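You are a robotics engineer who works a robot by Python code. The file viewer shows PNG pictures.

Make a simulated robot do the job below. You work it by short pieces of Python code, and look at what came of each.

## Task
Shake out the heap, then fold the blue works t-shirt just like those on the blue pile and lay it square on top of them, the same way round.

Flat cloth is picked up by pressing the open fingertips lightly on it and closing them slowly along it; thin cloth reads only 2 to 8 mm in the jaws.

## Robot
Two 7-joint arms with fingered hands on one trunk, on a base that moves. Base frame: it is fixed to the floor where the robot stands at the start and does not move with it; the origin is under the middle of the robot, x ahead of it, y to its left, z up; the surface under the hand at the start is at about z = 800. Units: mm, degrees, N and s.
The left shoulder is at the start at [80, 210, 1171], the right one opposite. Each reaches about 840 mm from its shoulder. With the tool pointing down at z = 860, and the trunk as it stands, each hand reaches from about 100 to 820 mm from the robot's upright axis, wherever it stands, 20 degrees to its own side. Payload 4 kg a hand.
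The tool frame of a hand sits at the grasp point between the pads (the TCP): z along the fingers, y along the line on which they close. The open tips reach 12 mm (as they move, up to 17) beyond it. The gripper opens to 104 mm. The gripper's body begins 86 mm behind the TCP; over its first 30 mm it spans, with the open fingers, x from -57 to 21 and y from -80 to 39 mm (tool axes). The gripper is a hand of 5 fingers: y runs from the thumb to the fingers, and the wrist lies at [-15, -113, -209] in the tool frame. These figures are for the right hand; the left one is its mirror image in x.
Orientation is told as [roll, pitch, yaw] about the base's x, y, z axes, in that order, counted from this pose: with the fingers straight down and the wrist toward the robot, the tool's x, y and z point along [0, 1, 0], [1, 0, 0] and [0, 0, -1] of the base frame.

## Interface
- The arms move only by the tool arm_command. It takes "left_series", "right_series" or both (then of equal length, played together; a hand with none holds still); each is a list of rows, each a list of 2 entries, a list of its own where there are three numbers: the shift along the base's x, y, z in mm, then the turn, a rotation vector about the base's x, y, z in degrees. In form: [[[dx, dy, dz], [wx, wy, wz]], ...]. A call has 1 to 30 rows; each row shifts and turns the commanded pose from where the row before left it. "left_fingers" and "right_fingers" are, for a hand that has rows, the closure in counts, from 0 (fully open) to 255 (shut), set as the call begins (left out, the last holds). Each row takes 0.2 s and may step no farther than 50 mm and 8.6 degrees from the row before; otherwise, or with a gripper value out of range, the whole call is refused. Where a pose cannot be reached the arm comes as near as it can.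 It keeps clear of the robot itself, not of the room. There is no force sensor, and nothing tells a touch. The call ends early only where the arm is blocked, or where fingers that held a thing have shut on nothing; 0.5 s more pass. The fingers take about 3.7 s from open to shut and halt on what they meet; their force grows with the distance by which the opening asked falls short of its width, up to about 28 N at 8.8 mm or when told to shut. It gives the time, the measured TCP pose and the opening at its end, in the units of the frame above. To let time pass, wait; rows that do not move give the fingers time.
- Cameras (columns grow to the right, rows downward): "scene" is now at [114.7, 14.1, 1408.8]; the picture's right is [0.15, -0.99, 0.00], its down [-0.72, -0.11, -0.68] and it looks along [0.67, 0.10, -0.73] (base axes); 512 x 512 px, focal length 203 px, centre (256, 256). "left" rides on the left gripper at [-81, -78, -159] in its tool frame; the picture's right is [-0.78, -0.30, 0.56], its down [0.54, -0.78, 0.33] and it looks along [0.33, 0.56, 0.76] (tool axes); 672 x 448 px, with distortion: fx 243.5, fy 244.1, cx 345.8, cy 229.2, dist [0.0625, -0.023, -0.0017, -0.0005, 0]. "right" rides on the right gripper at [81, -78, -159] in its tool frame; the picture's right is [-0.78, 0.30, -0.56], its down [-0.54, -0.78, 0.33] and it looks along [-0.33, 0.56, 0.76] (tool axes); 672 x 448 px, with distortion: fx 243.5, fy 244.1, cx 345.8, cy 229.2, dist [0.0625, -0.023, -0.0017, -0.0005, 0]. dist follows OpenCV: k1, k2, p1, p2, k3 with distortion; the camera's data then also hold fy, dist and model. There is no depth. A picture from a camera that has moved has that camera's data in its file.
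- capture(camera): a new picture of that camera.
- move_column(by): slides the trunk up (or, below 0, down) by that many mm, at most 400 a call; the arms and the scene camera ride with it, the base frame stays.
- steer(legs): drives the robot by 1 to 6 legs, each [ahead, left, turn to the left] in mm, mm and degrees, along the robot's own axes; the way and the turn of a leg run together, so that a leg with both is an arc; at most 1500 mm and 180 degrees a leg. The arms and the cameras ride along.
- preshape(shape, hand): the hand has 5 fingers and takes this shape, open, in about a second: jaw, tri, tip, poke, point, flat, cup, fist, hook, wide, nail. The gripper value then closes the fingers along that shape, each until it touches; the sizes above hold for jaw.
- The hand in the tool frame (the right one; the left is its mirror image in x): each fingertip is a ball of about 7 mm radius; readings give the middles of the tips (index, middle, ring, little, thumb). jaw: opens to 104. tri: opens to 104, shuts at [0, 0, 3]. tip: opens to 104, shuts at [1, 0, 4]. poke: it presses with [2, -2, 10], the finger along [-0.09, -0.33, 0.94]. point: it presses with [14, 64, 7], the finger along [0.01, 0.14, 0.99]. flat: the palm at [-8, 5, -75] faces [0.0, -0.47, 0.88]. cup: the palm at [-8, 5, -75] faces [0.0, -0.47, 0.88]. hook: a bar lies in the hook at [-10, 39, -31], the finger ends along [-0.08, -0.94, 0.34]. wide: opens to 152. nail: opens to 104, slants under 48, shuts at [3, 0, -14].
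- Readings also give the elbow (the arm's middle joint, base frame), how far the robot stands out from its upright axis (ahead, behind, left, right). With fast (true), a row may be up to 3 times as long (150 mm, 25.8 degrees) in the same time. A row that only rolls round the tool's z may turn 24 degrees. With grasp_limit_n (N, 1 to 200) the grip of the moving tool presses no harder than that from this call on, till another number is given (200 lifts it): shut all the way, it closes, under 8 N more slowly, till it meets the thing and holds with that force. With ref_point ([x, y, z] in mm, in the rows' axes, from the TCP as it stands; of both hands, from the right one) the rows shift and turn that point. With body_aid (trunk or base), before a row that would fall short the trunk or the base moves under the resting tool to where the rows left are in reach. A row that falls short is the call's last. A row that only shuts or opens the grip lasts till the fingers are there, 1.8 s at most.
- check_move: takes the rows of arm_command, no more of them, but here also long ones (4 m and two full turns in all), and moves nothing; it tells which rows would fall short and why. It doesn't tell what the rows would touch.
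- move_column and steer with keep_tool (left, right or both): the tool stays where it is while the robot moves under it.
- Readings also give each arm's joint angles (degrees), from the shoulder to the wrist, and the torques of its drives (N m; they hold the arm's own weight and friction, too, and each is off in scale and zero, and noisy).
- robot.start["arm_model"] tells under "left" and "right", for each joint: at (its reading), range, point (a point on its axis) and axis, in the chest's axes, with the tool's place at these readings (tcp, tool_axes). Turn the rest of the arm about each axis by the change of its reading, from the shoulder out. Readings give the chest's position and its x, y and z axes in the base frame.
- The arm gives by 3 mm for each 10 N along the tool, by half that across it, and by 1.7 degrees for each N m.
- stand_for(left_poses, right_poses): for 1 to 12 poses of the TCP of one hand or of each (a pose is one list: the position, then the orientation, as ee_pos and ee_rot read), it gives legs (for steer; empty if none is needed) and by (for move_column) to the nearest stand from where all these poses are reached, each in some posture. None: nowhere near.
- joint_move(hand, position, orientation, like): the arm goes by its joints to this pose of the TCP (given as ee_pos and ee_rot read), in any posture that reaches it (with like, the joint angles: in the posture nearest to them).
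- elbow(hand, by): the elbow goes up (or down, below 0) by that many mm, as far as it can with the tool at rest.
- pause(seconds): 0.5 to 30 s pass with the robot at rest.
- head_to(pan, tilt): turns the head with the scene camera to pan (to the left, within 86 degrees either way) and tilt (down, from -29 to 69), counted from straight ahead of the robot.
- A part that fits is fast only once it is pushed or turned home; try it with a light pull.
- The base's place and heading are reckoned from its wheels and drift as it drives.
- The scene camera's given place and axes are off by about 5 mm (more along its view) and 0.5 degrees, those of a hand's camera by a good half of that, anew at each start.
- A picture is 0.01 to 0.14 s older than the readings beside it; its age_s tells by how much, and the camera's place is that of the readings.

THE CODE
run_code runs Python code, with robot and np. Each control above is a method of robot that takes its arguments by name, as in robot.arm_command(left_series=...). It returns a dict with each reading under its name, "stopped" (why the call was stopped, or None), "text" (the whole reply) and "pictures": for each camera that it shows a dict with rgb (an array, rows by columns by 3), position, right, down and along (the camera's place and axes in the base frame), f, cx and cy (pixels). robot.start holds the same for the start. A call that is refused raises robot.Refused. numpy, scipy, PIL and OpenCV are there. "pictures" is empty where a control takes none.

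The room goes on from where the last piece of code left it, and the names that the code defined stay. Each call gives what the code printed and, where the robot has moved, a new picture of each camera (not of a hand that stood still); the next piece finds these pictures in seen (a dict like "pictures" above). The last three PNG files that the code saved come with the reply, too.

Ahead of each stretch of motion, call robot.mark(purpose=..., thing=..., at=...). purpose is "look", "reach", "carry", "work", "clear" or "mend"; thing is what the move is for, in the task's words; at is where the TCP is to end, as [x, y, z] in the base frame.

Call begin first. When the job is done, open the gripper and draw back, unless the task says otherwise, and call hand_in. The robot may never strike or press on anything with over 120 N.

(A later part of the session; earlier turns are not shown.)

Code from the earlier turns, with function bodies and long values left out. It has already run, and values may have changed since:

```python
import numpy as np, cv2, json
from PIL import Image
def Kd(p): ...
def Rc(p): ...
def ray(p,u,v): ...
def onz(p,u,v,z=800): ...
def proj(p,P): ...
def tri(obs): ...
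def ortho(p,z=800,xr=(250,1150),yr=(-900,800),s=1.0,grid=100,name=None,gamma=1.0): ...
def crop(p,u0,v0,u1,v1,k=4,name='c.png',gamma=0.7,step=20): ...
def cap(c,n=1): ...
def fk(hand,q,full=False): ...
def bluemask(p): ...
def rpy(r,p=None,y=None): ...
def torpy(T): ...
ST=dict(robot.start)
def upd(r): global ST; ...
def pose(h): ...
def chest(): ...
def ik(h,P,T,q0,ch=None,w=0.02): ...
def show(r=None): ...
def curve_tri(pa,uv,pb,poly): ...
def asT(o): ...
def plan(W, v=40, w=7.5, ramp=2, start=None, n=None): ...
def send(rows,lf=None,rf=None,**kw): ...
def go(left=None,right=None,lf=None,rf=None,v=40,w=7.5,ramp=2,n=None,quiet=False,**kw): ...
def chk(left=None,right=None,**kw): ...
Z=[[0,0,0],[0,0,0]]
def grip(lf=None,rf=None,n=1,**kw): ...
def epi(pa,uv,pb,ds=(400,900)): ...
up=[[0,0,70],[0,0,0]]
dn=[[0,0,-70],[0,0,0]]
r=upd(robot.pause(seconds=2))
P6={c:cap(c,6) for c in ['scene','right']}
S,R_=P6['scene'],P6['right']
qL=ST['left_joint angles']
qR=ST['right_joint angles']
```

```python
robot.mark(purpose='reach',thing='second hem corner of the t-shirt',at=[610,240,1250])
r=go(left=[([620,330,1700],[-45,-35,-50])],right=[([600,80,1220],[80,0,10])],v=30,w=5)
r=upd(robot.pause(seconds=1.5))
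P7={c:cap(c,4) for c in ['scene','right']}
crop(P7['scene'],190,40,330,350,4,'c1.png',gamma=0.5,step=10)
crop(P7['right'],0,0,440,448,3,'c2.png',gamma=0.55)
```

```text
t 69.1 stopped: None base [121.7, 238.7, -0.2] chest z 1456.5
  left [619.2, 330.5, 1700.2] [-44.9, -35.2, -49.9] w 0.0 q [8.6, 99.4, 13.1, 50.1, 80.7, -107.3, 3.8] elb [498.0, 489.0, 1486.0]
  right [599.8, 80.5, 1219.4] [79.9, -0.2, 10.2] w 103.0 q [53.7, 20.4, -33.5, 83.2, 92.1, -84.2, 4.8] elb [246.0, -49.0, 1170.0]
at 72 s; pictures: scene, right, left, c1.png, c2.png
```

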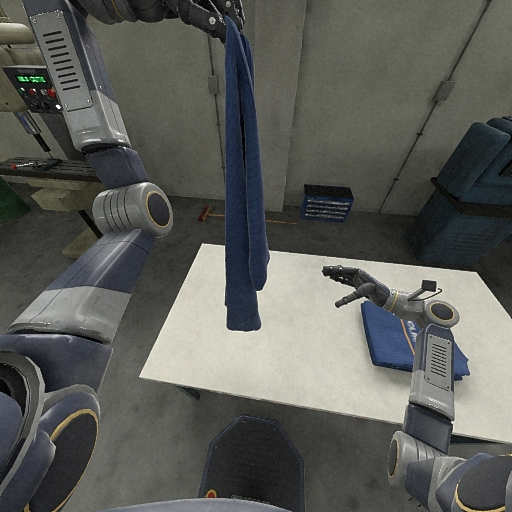

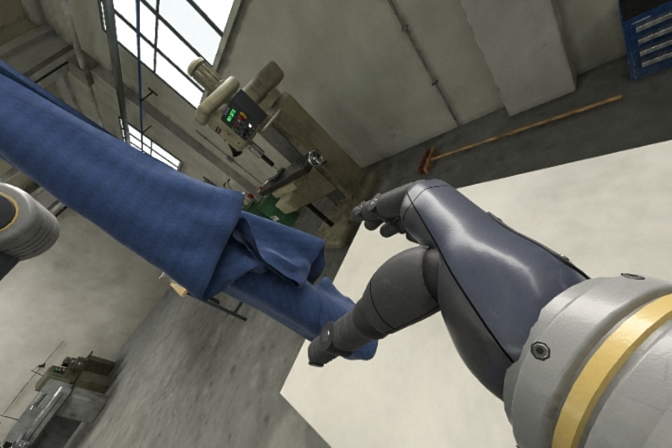

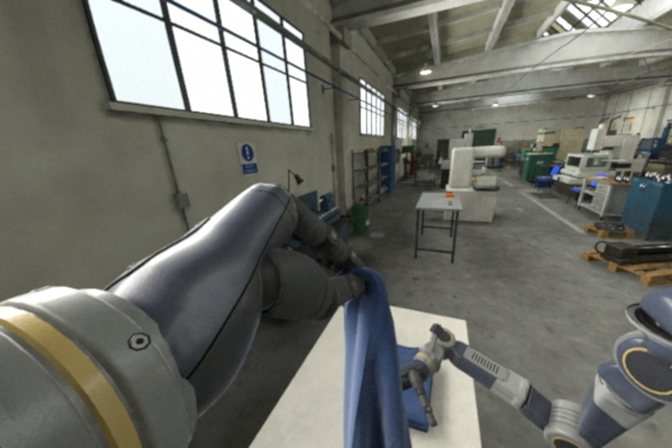

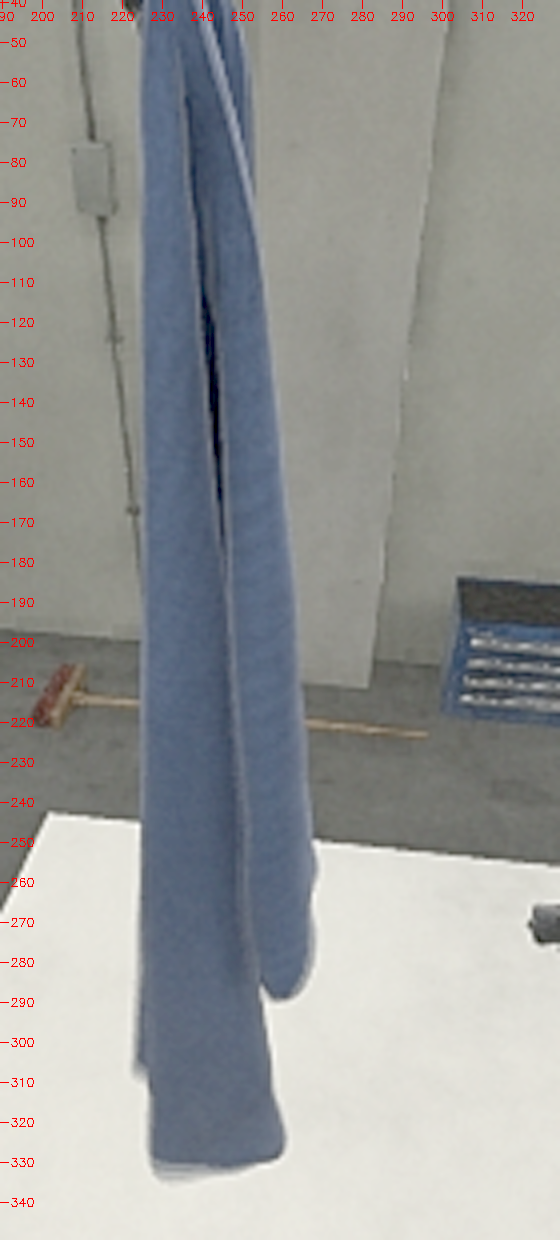

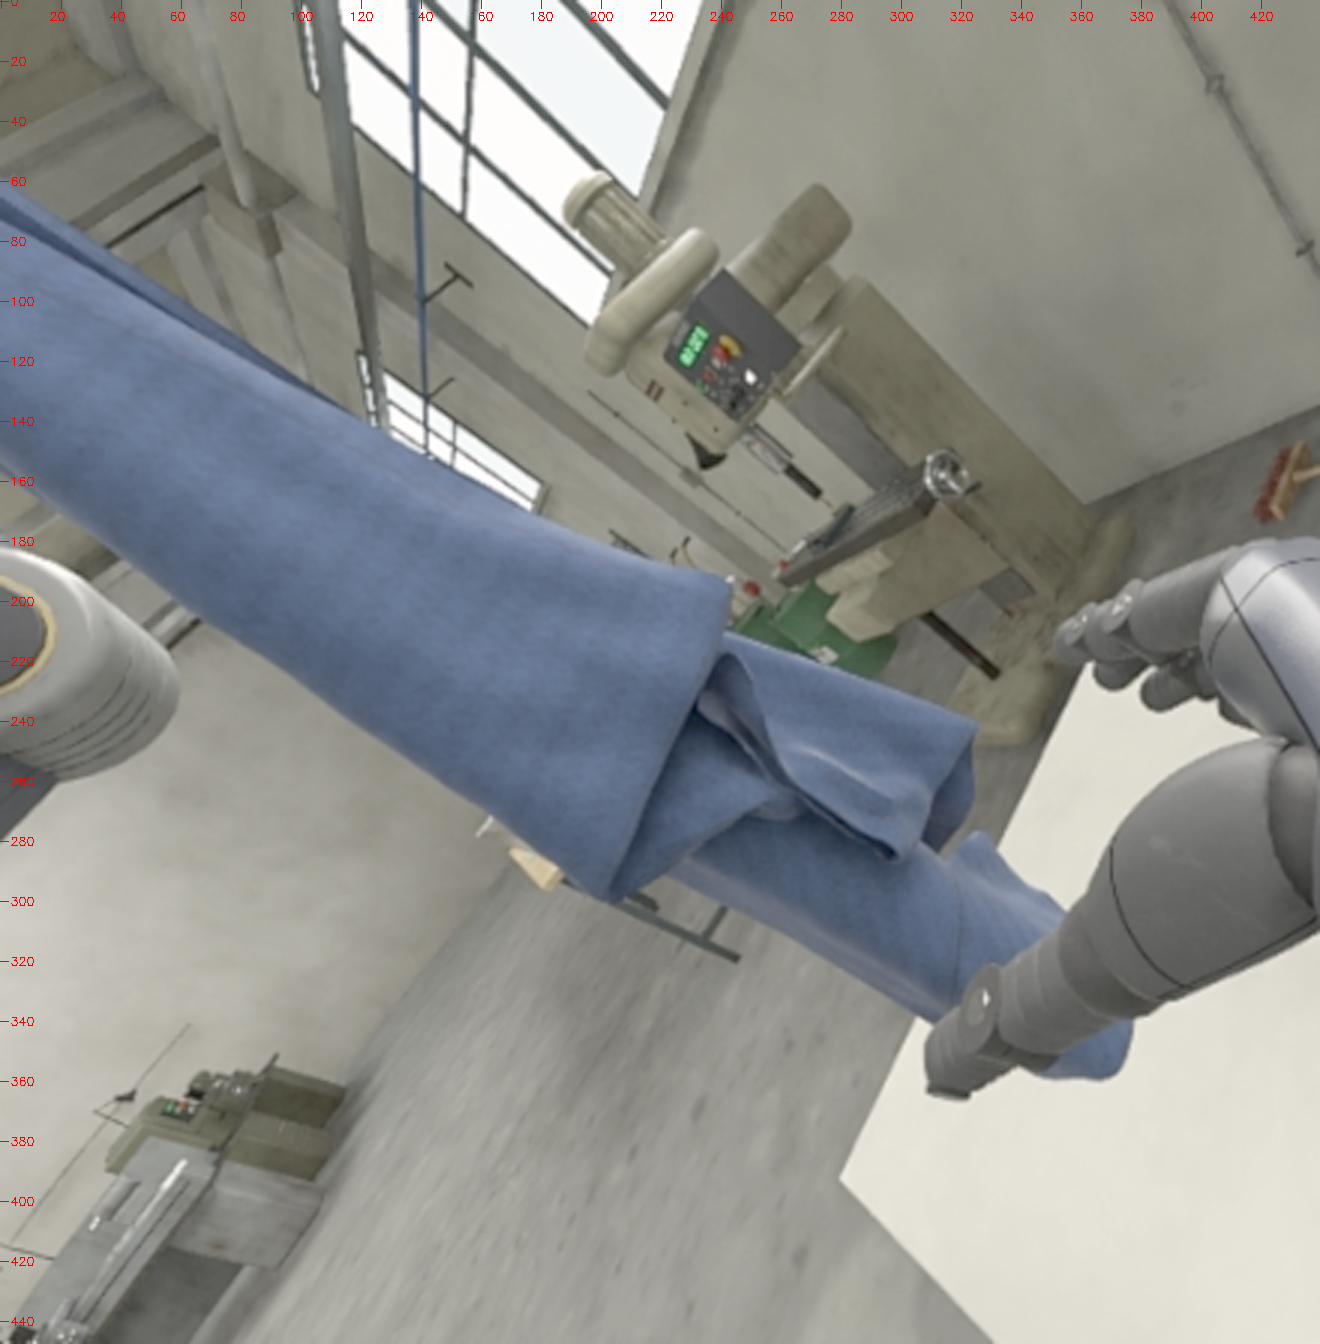

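```python
P7={c:cap(c,1) for c in ['scene','right']}
P7={c:cap(c,3) for c in ['scene','right']}
S,R_=P7['scene'],P7['right']
crop(R_,100,120,340,320,6,'c2.png',gamma=0.55,step=10)
crop(S,215,200,295,340,8,'c1.png',gamma=0.5,step=10)
for x in epi(R_,(242,193),S,(300,550)): print(x)
```

```text
([650.0, 207.0, 1300.0], [293.0, 247.0])
([667.0, 254.0, 1295.0], [277.0, 242.0])
([684.0, 301.0, 1291.0], [261.0, 238.0])
([700.0, 348.0, 1286.0], [247.0, 234.0])
([717.0, 395.0, 1282.0], [233.0, 230.0])
at 72 s; pictures: c2.png, c1.png
```

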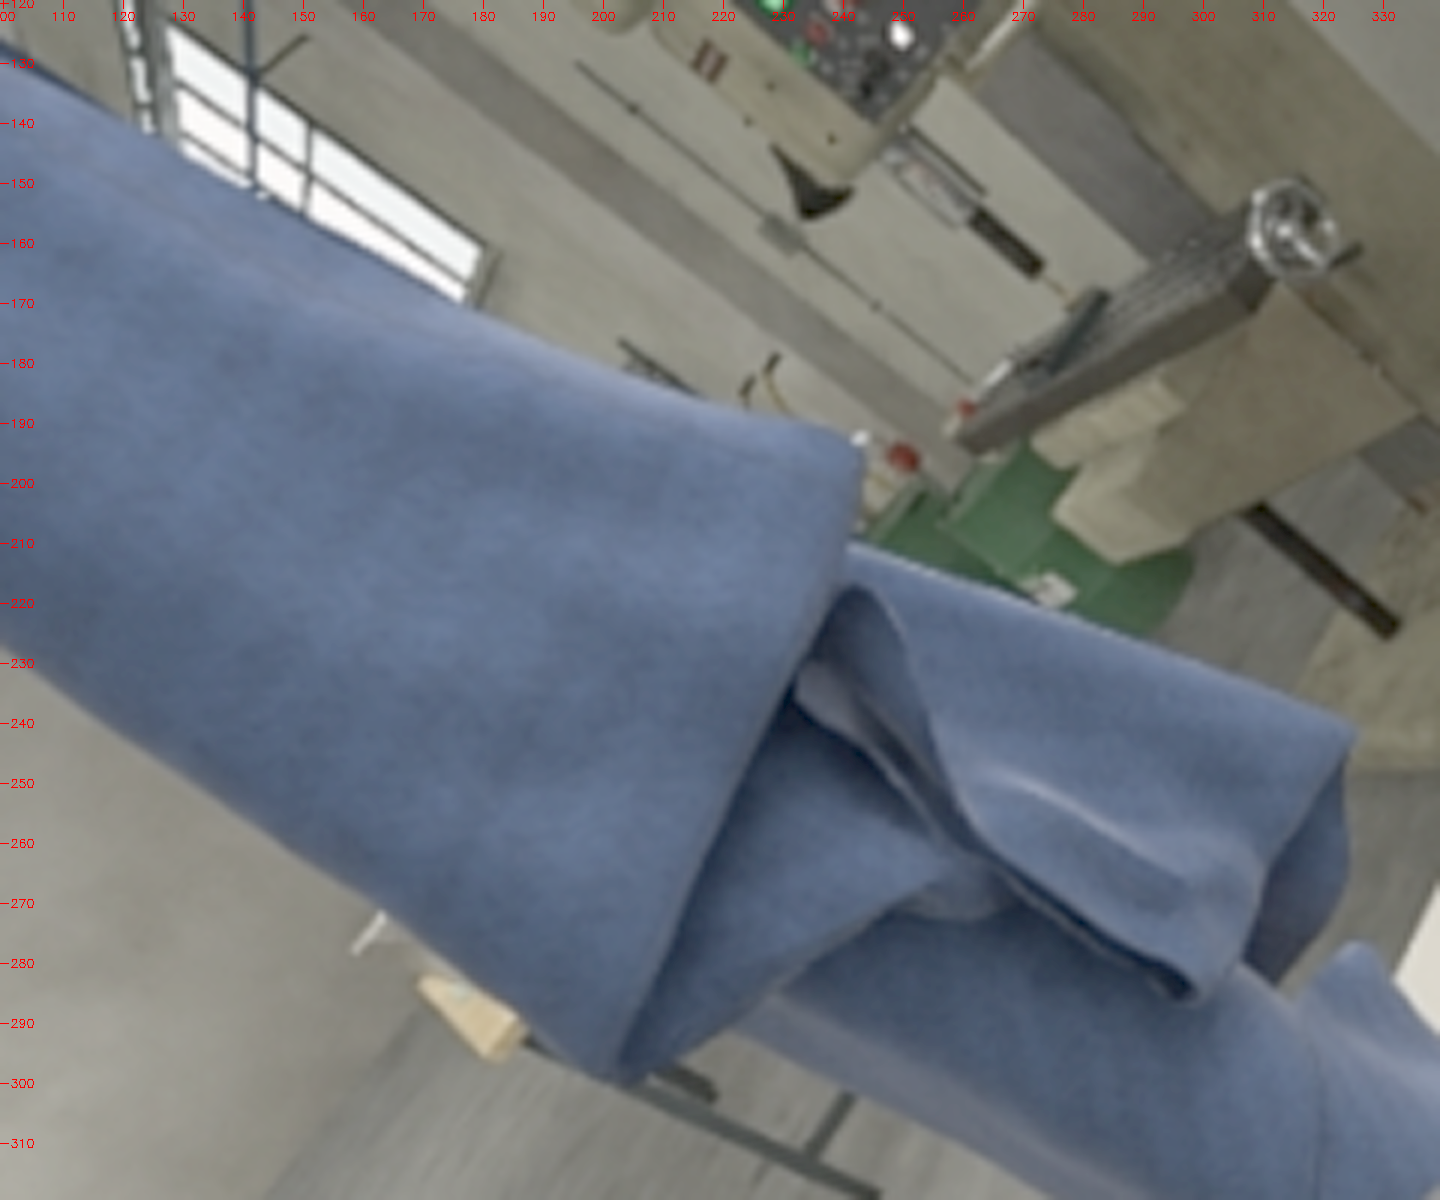

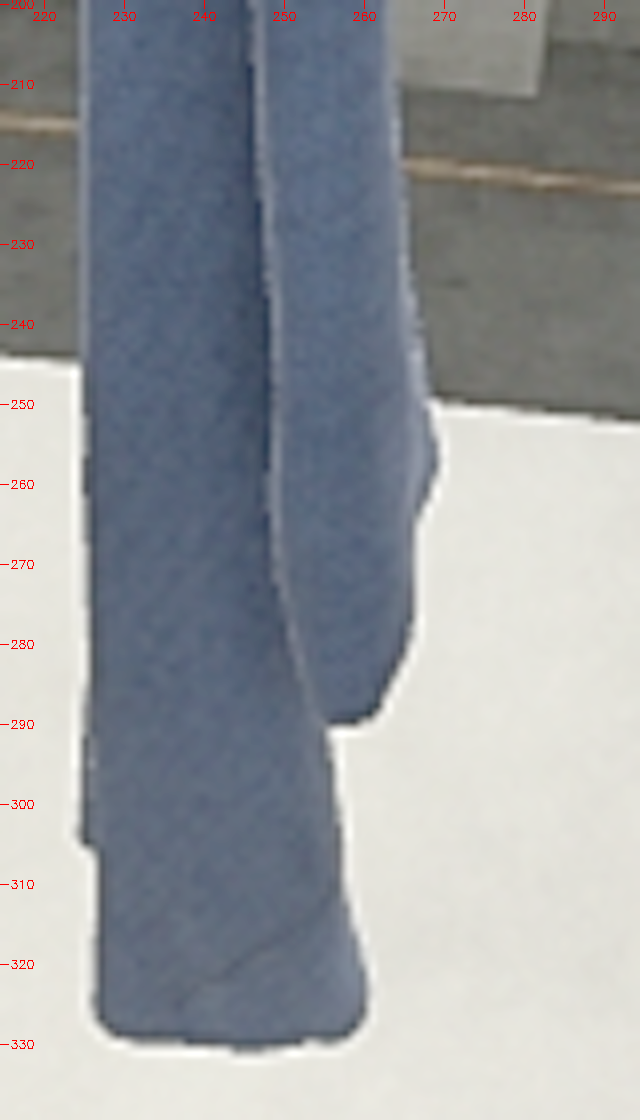

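```python
print(tri([(S,258,290),(R_,203,299)]))
qR=ST['right_joint angles']
for P,o in [([720,180,1305],[80,0,35]),([720,180,1305],[80,0,45]),([660,285,1310],[80,0,35]),([660,285,1310],[80,0,45]),([660,285,1310],[80,0,55])]:
    q,e,el=ik('right',P,rpy(o),qR); print(P,o,q,e,el)
chk(right=[([715,190,1305],[80,0,38]),([660,285,1310],[80,0,48])])
```

```text
(array([ 534.17044606,  289.66529149, 1247.42470813]), [array([-0. , -1.3]), array([-0. ,  2.7])])
[720, 180, 1305] [80, 0, 35] [ 16.3  62.1 -27.1  32.6 105.7 -89.8  -4.4] 0.0 [ 447.  -53. 1300.]
[720, 180, 1305] [80, 0, 45] [   8.2   75.8  -24.     4.   102.9 -101.8  -18.8] 3.5 [ 486.  -22. 1365.]
[660, 285, 1310] [80, 0, 35] [ 14.   49.3 -33.5  60.  103.2 -74.7   9.6] 0.0 [ 411.  -36. 1248.]
[660, 285, 1310] [80, 0, 45] [  8.3  56.9 -30.8  44.9 106.9 -85.6   1.6] 0.0 [ 441.  -18. 1278.]
[660, 285, 1310] [80, 0, 55] [  1.2  66.6 -27.6  24.6 106.9 -97.4  -8.5] 0.0 [ 471.   12. 1321.]
every row is in reach
right fingertips at the last pose, as now bent (base frame): [[696.0, 331.0, 1315.0], [698.0, 331.0, 1298.0], [703.0, 326.0, 1283.0], [718.0, 310.0, 1271.0], [618.0, 242.0, 1310.0]]
at 72 s; pictures: scene
```

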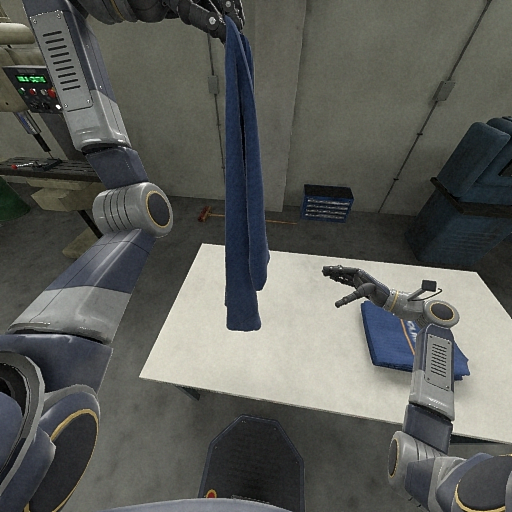

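```python
robot.mark(purpose='reach',thing='second hem corner of the t-shirt',at=[660,285,1305])
r=go(right=[([705,195,1295],[80,0,42])],v=35,w=6,rf=50)
P8={c:cap(c,3) for c in ['scene','right']}
crop(P8['right'],100,100,440,400,4,'c2.png',gamma=0.55,step=20)
```

```text
t 74.8 stopped: None base [121.7, 238.7, -0.2] chest z 1455.4
  left [619.7, 331.0, 1700.3] [-44.9, -35.1, -50.2] w 0.0 q [8.6, 99.8, 13.1, 49.5, 80.8, -107.5, 3.7] elb [498.0, 489.0, 1488.0]
  right [704.7, 195.3, 1295.1] [80.2, 0.2, 41.7] w 84.0 q [14.7, 64.2, -33.4, 28.3, 111.7, -93.6, -8.1] elb [453.0, -48.0, 1310.0]
at 76 s; pictures: scene, right, c2.png
```

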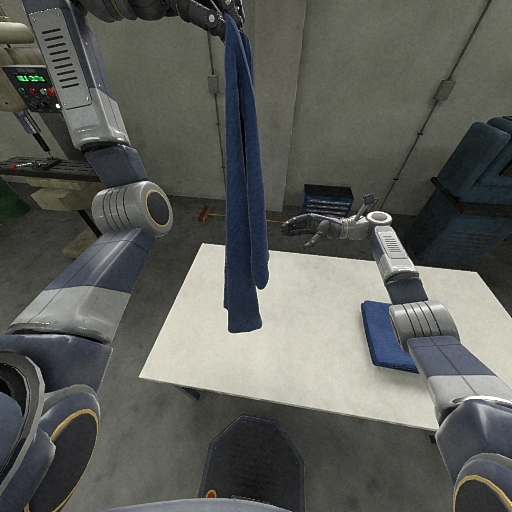

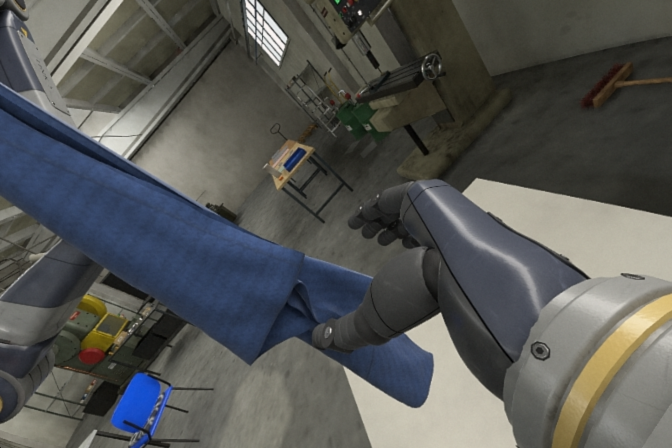

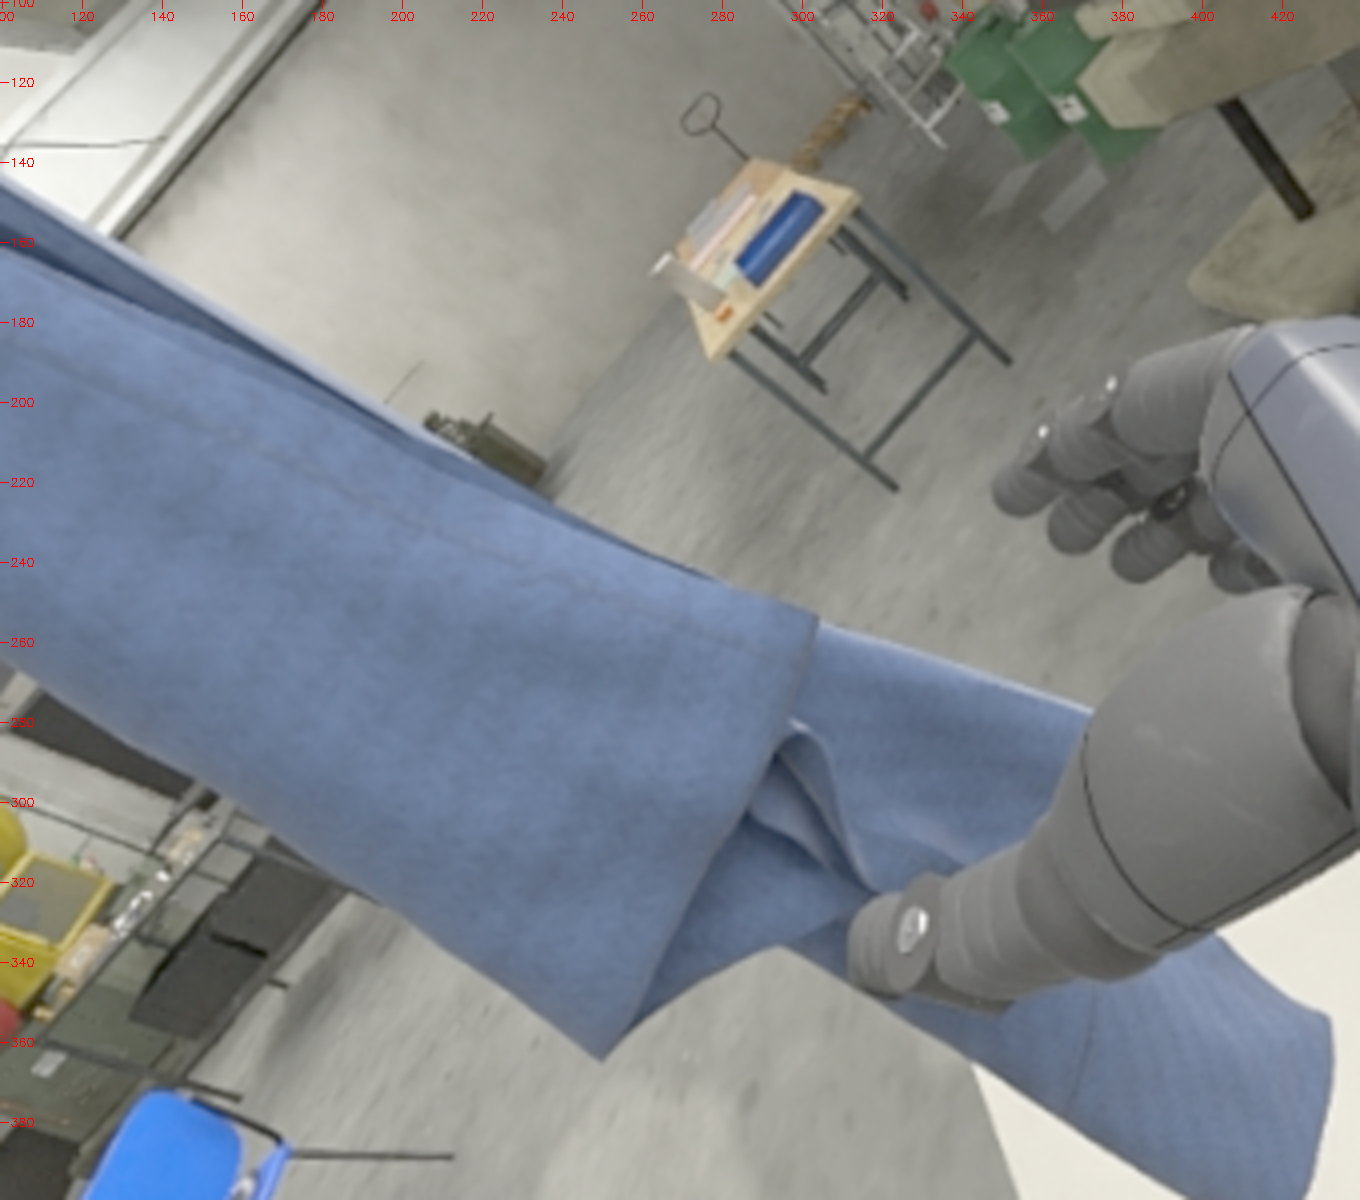

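```python
R8=P8['right']; S8=P8['scene']
print('corner',tri([(R_,243,195),(R8,304,254)]))
print('fold',tri([(R_,203,300),(R8,250,364)]),tri([(S8,260,289),(R8,250,364)]))
for x in epi(R8,(304,254),S8,(200,400)): print(x)
crop(S8,215,200,345,340,8,'c1.png',gamma=0.5,step=10)
```

```text
corner (array([ 676.81305044,  286.87554799, 1289.72944157]), [array([-0.1, -0. ]), array([0.2, 0. ])])
fold (array([ 536.40689925,  276.17135541, 1251.48551776]), [array([ 0.1, -0. ]), array([-0.1,  0. ])]) (array([ 532.21722   ,  283.20785631, 1248.37791053]), [array([0.4, 0.5]), array([ 0. , -1.5])])
([696.0, 214.0, 1323.0], [293.0, 229.0])
([684.0, 258.0, 1303.0], [276.0, 236.0])
([673.0, 303.0, 1283.0], [260.0, 242.0])
([661.0, 347.0, 1263.0], [245.0, 248.0])
at 76 s; pictures: c1.png
```

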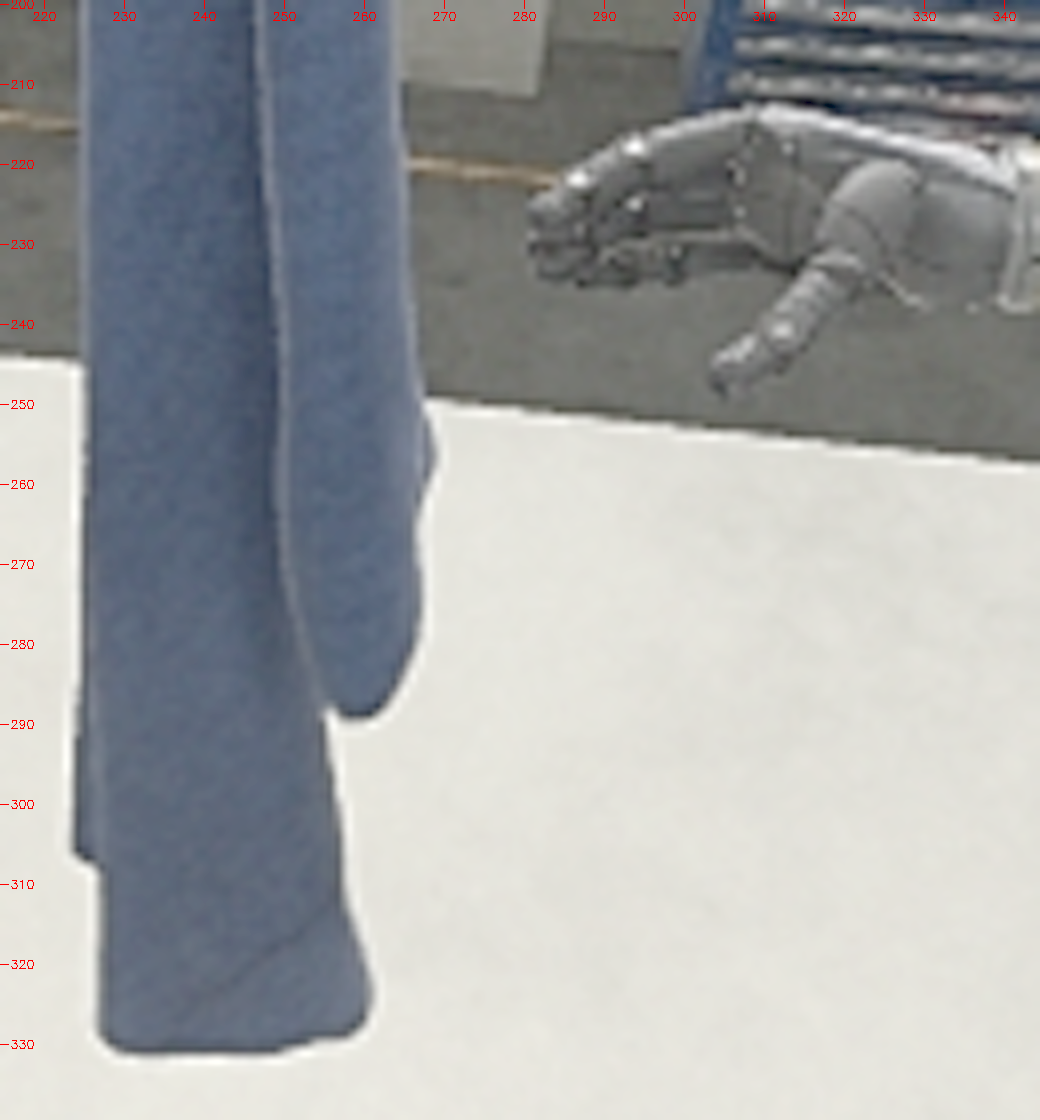

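```python
r=go(right=[([651,287,1307],[82,0,50])],v=20,w=4,rf=95,quiet=True)
pa=cap('right'); crop(pa,230,160,430,360,4,'a.png',gamma=0.55)
r=grip(rf=255,n=6); show(r); print(r['right_fingertips'])
pb=cap('right'); crop(pb,230,160,430,360,4,'b.png',gamma=0.55)
```

```text
t 82.4 stopped: None base [121.7, 238.7, -0.2] chest z 1455.9
  left [619.4, 331.3, 1700.4] [-44.9, -35.1, -50.2] w 0.0 q [8.6, 99.7, 13.1, 49.7, 80.8, -107.5, 3.7] elb [498.0, 489.0, 1488.0]
  right [650.9, 286.7, 1307.1] [81.9, -0.1, 50.2] w 0.0 q [8.1, 59.1, -35.6, 40.4, 113.6, -89.1, -1.6] elb [447.0, -18.0, 1288.0]
[[7.0, 3.9, 3.8], [-11.9, -0.4, 4.3], [-28.1, 0.2, -0.2], [-42.7, 1.3, -12.0], [-0.2, -5.6, 2.5]]
at 82 s; pictures: scene, right, a.png, b.png
```

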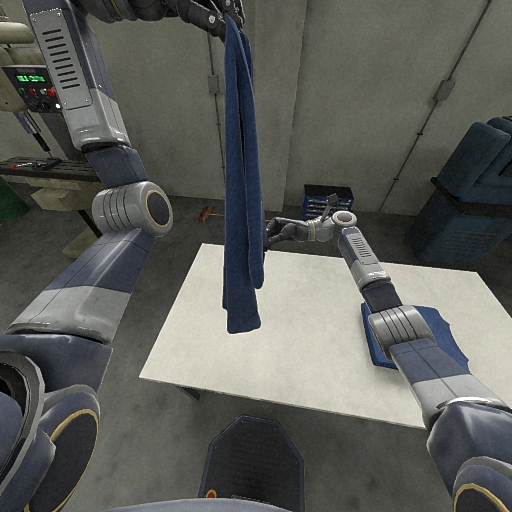

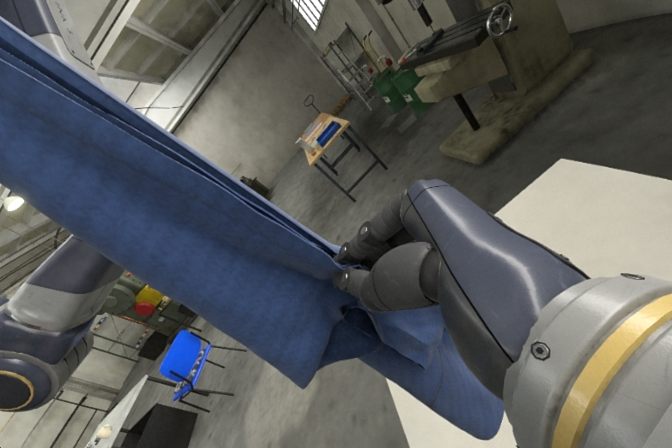

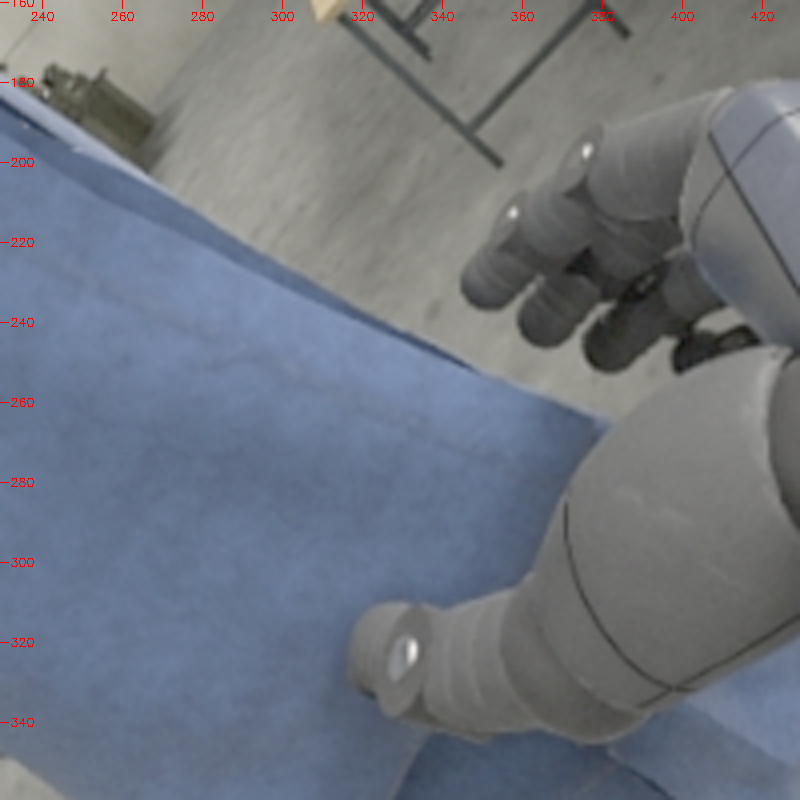

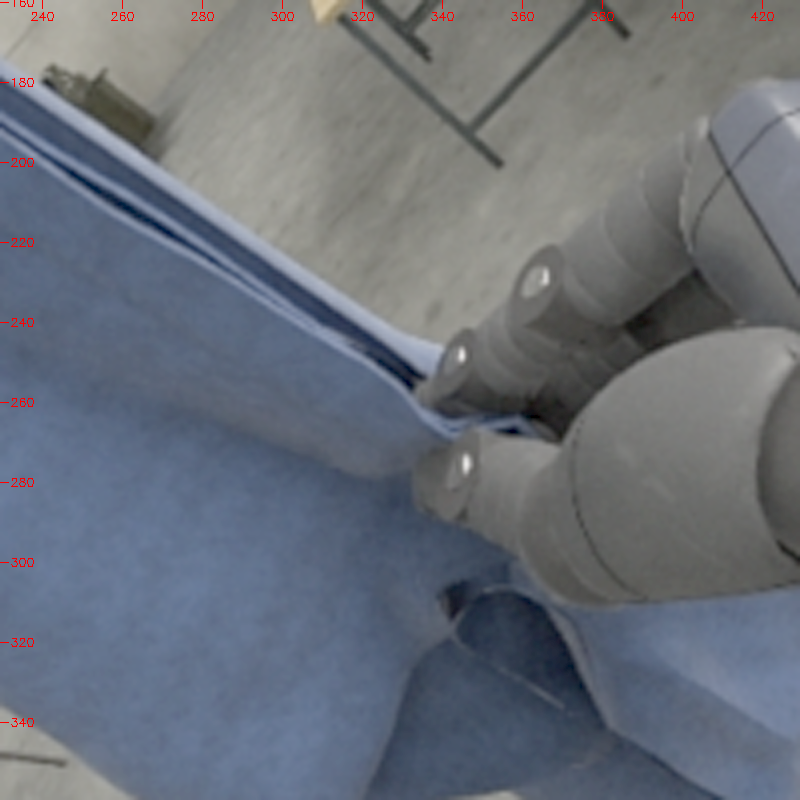

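```python
Wl=[([640,390,1640],[-30,-40,-25]),([660,430,1570],[-10,-45,0])]
Wr=[([660,140,1420],[50,-20,25]),([660,50,1570],[10,-45,0])]
qL=ST['left_joint angles']; qR=ST['right_joint angles']
for P,o in Wl: qL,e,el=ik('left',P,rpy(o),qL); print(qL,e,el)
for P,o in Wr: qR,e,el=ik('right',P,rpy(o),qR); print(qR,e,el)
robot.mark(purpose='work',thing='shake out the t-shirt',at=[660,50,1570])
r=go(left=Wl,right=Wr,v=32,w=6)
print(r['left_fingertips'],r['right_fingertips'])
P9={c:cap(c,1) for c in ['scene']}
crop(P9['scene'],130,60,440,360,4,'c1.png',gamma=0.55,step=20)
```

```text
[  15.7   84.1    9.3   85.6   62.3 -101.9    9.2] 0.0 [ 490.  525. 1405.]
[ 18.7  71.1  -9.9 113.9  24.6 -97.9  17.8] 0.0 [ 466.  540. 1340.]
[ 34.5  56.6 -29.   86.9  89.  -79.2  11.1] 0.0 [ 397. -117. 1276.]
[ 38.8  78.9 -29.9 114.   38.7 -87.   36.5] 0.0 [ 425. -162. 1380.]
t 87.1 stopped: None base [121.7, 238.7, -0.2] chest z 1455.8
  left [659.5, 428.4, 1569.7] [-10.0, -45.2, 0.2] w 0.0 q [24.3, 72.7, -15.9, 114.5, 28.3, -95.8, 23.5] elb [455.0, 570.0, 1348.0]
  right [659.9, 50.0, 1570.0] [10.1, -45.2, -0.1] w 0.0 q [47.9, 84.5, -37.7, 114.4, 44.7, -80.1, 44.4] elb [392.0, -200.0, 1412.0]
[[-5.9, 3.2, 4.2], [7.4, 2.7, 3.9], [27.5, 0.4, -0.2], [42.7, 1.3, -12.0], [-1.0, -7.8, 3.0]] [[6.0, 3.4, 4.3], [-11.9, -0.4, 4.3], [-28.1, 0.2, -0.2], [-42.7, 1.3, -12.0], [-0.2, -5.6, 2.5]]
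at 88 s; pictures: scene, right, left, c1.png
```

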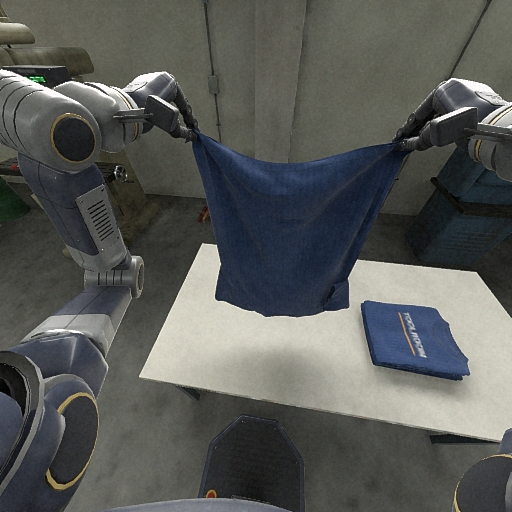

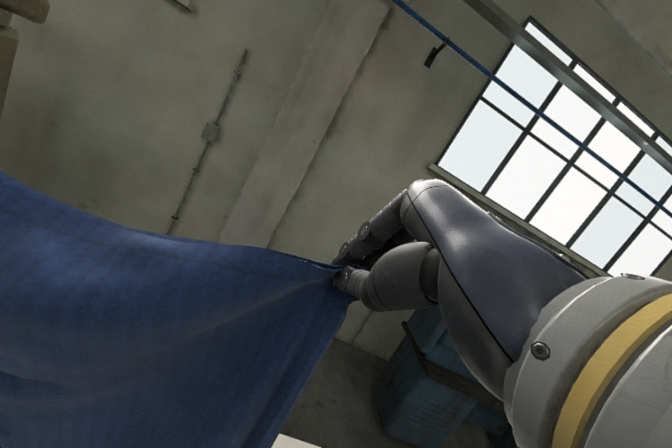

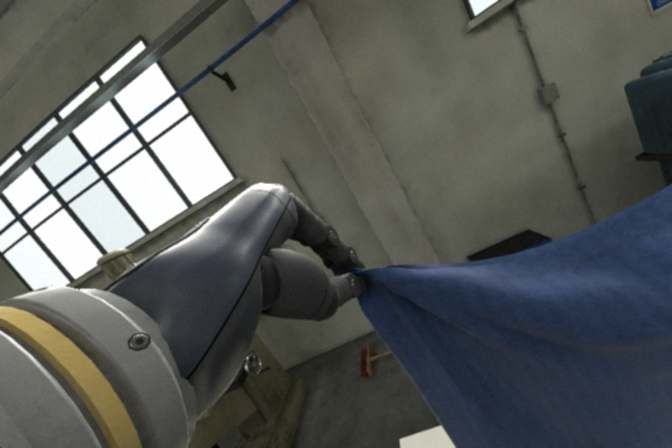

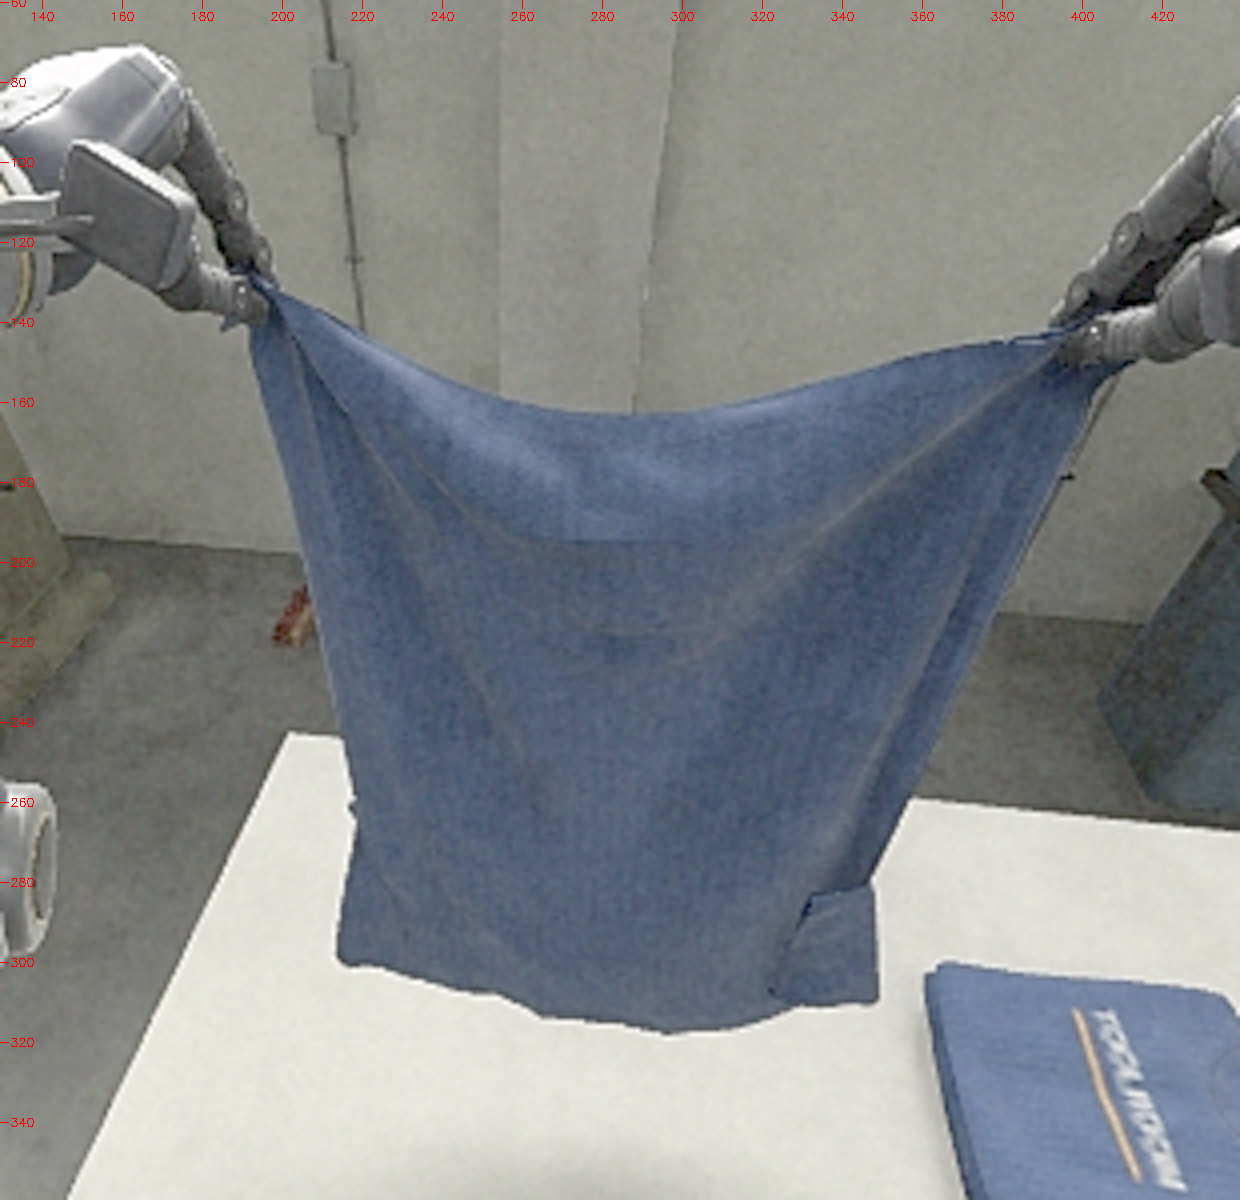

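```python
S=P9['scene']
def onx(p,u,v,x):
    r=ray(p,u,v); o=np.array(p['position']); return (o+r*(x-o[0])/r[0]).round()
for uv in [(265,313),(297,317),(215,299),(349,309),(285,163),(347,280),(218,262)]: print(uv,onx(S,*uv,665))
robot.mark(purpose='work',thing='shake out the t-shirt',at=[660,38,1570])
r=go(left=[([660,441,1570],[-10,-45,0])],right=[([660,38,1570],[10,-45,0])],v=8,ramp=0,quiet=True)
up=[[35,0,85],[0,0,0]]; dn=[[-35,0,-85],[0,0,0]]
rows=[up,dn,up,dn,up,dn,Z,Z]
r=upd(robot.arm_command(left_series=rows,right_series=rows,fast=True)); show(r); print(r['text'][:300])
r=upd(robot.pause(seconds=1.5))
P9={c:cap(c,1) for c in ['scene']}
crop(P9['scene'],130,60,440,360,4,'c1.png',gamma=0.55,step=20)
```

```text
(265, 313) [665. 274. 866.]
(297, 317) [665. 135. 869.]
(215, 299) [665. 492. 930.]
(349, 309) [665. -44. 989.]
(285, 163) [ 665.  254. 1518.]
(347, 280) [ 665.   18. 1162.]
(218, 262) [ 665.  444. 1179.]
t 91.7 stopped: None base [121.7, 238.7, -0.2] chest z 1456.3
  left [660.0, 440.4, 1570.0] [-10.0, -44.6, -0.3] w 0.0 q [25.5, 72.5, -14.0, 113.6, 30.7, -95.8, 21.5] elb [452.0, 574.0, 1347.0]
  right [660.3, 38.5, 1569.7] [9.7, -44.7, 0.1] w 0.0 q [49.6, 84.1, -36.9, 113.8, 46.6, -79.4, 42.4] elb [385.0, -205.0, 1410.0]
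time_s: 91.7
left_ee_pos: [660.0, 440.4, 1570.0]
left_ee_rot: [-10.0, -44.6, -0.3]
left_gripper_width: 0.0
left_shape: jaw
left_fingertips: [[-5.9, 3.2, 4.2], [7.4, 2.7, 3.9], [27.5, 0.4, -0.2], [42.7, 1.3, -12.0], [-1.0, -7.8, 3.0]]
left_joint angles: [25.5, 72.5, -14.0, 113.6, 30.7, -95.8, 21.5]
l
at 94 s; pictures: scene, right, left, c1.png
```

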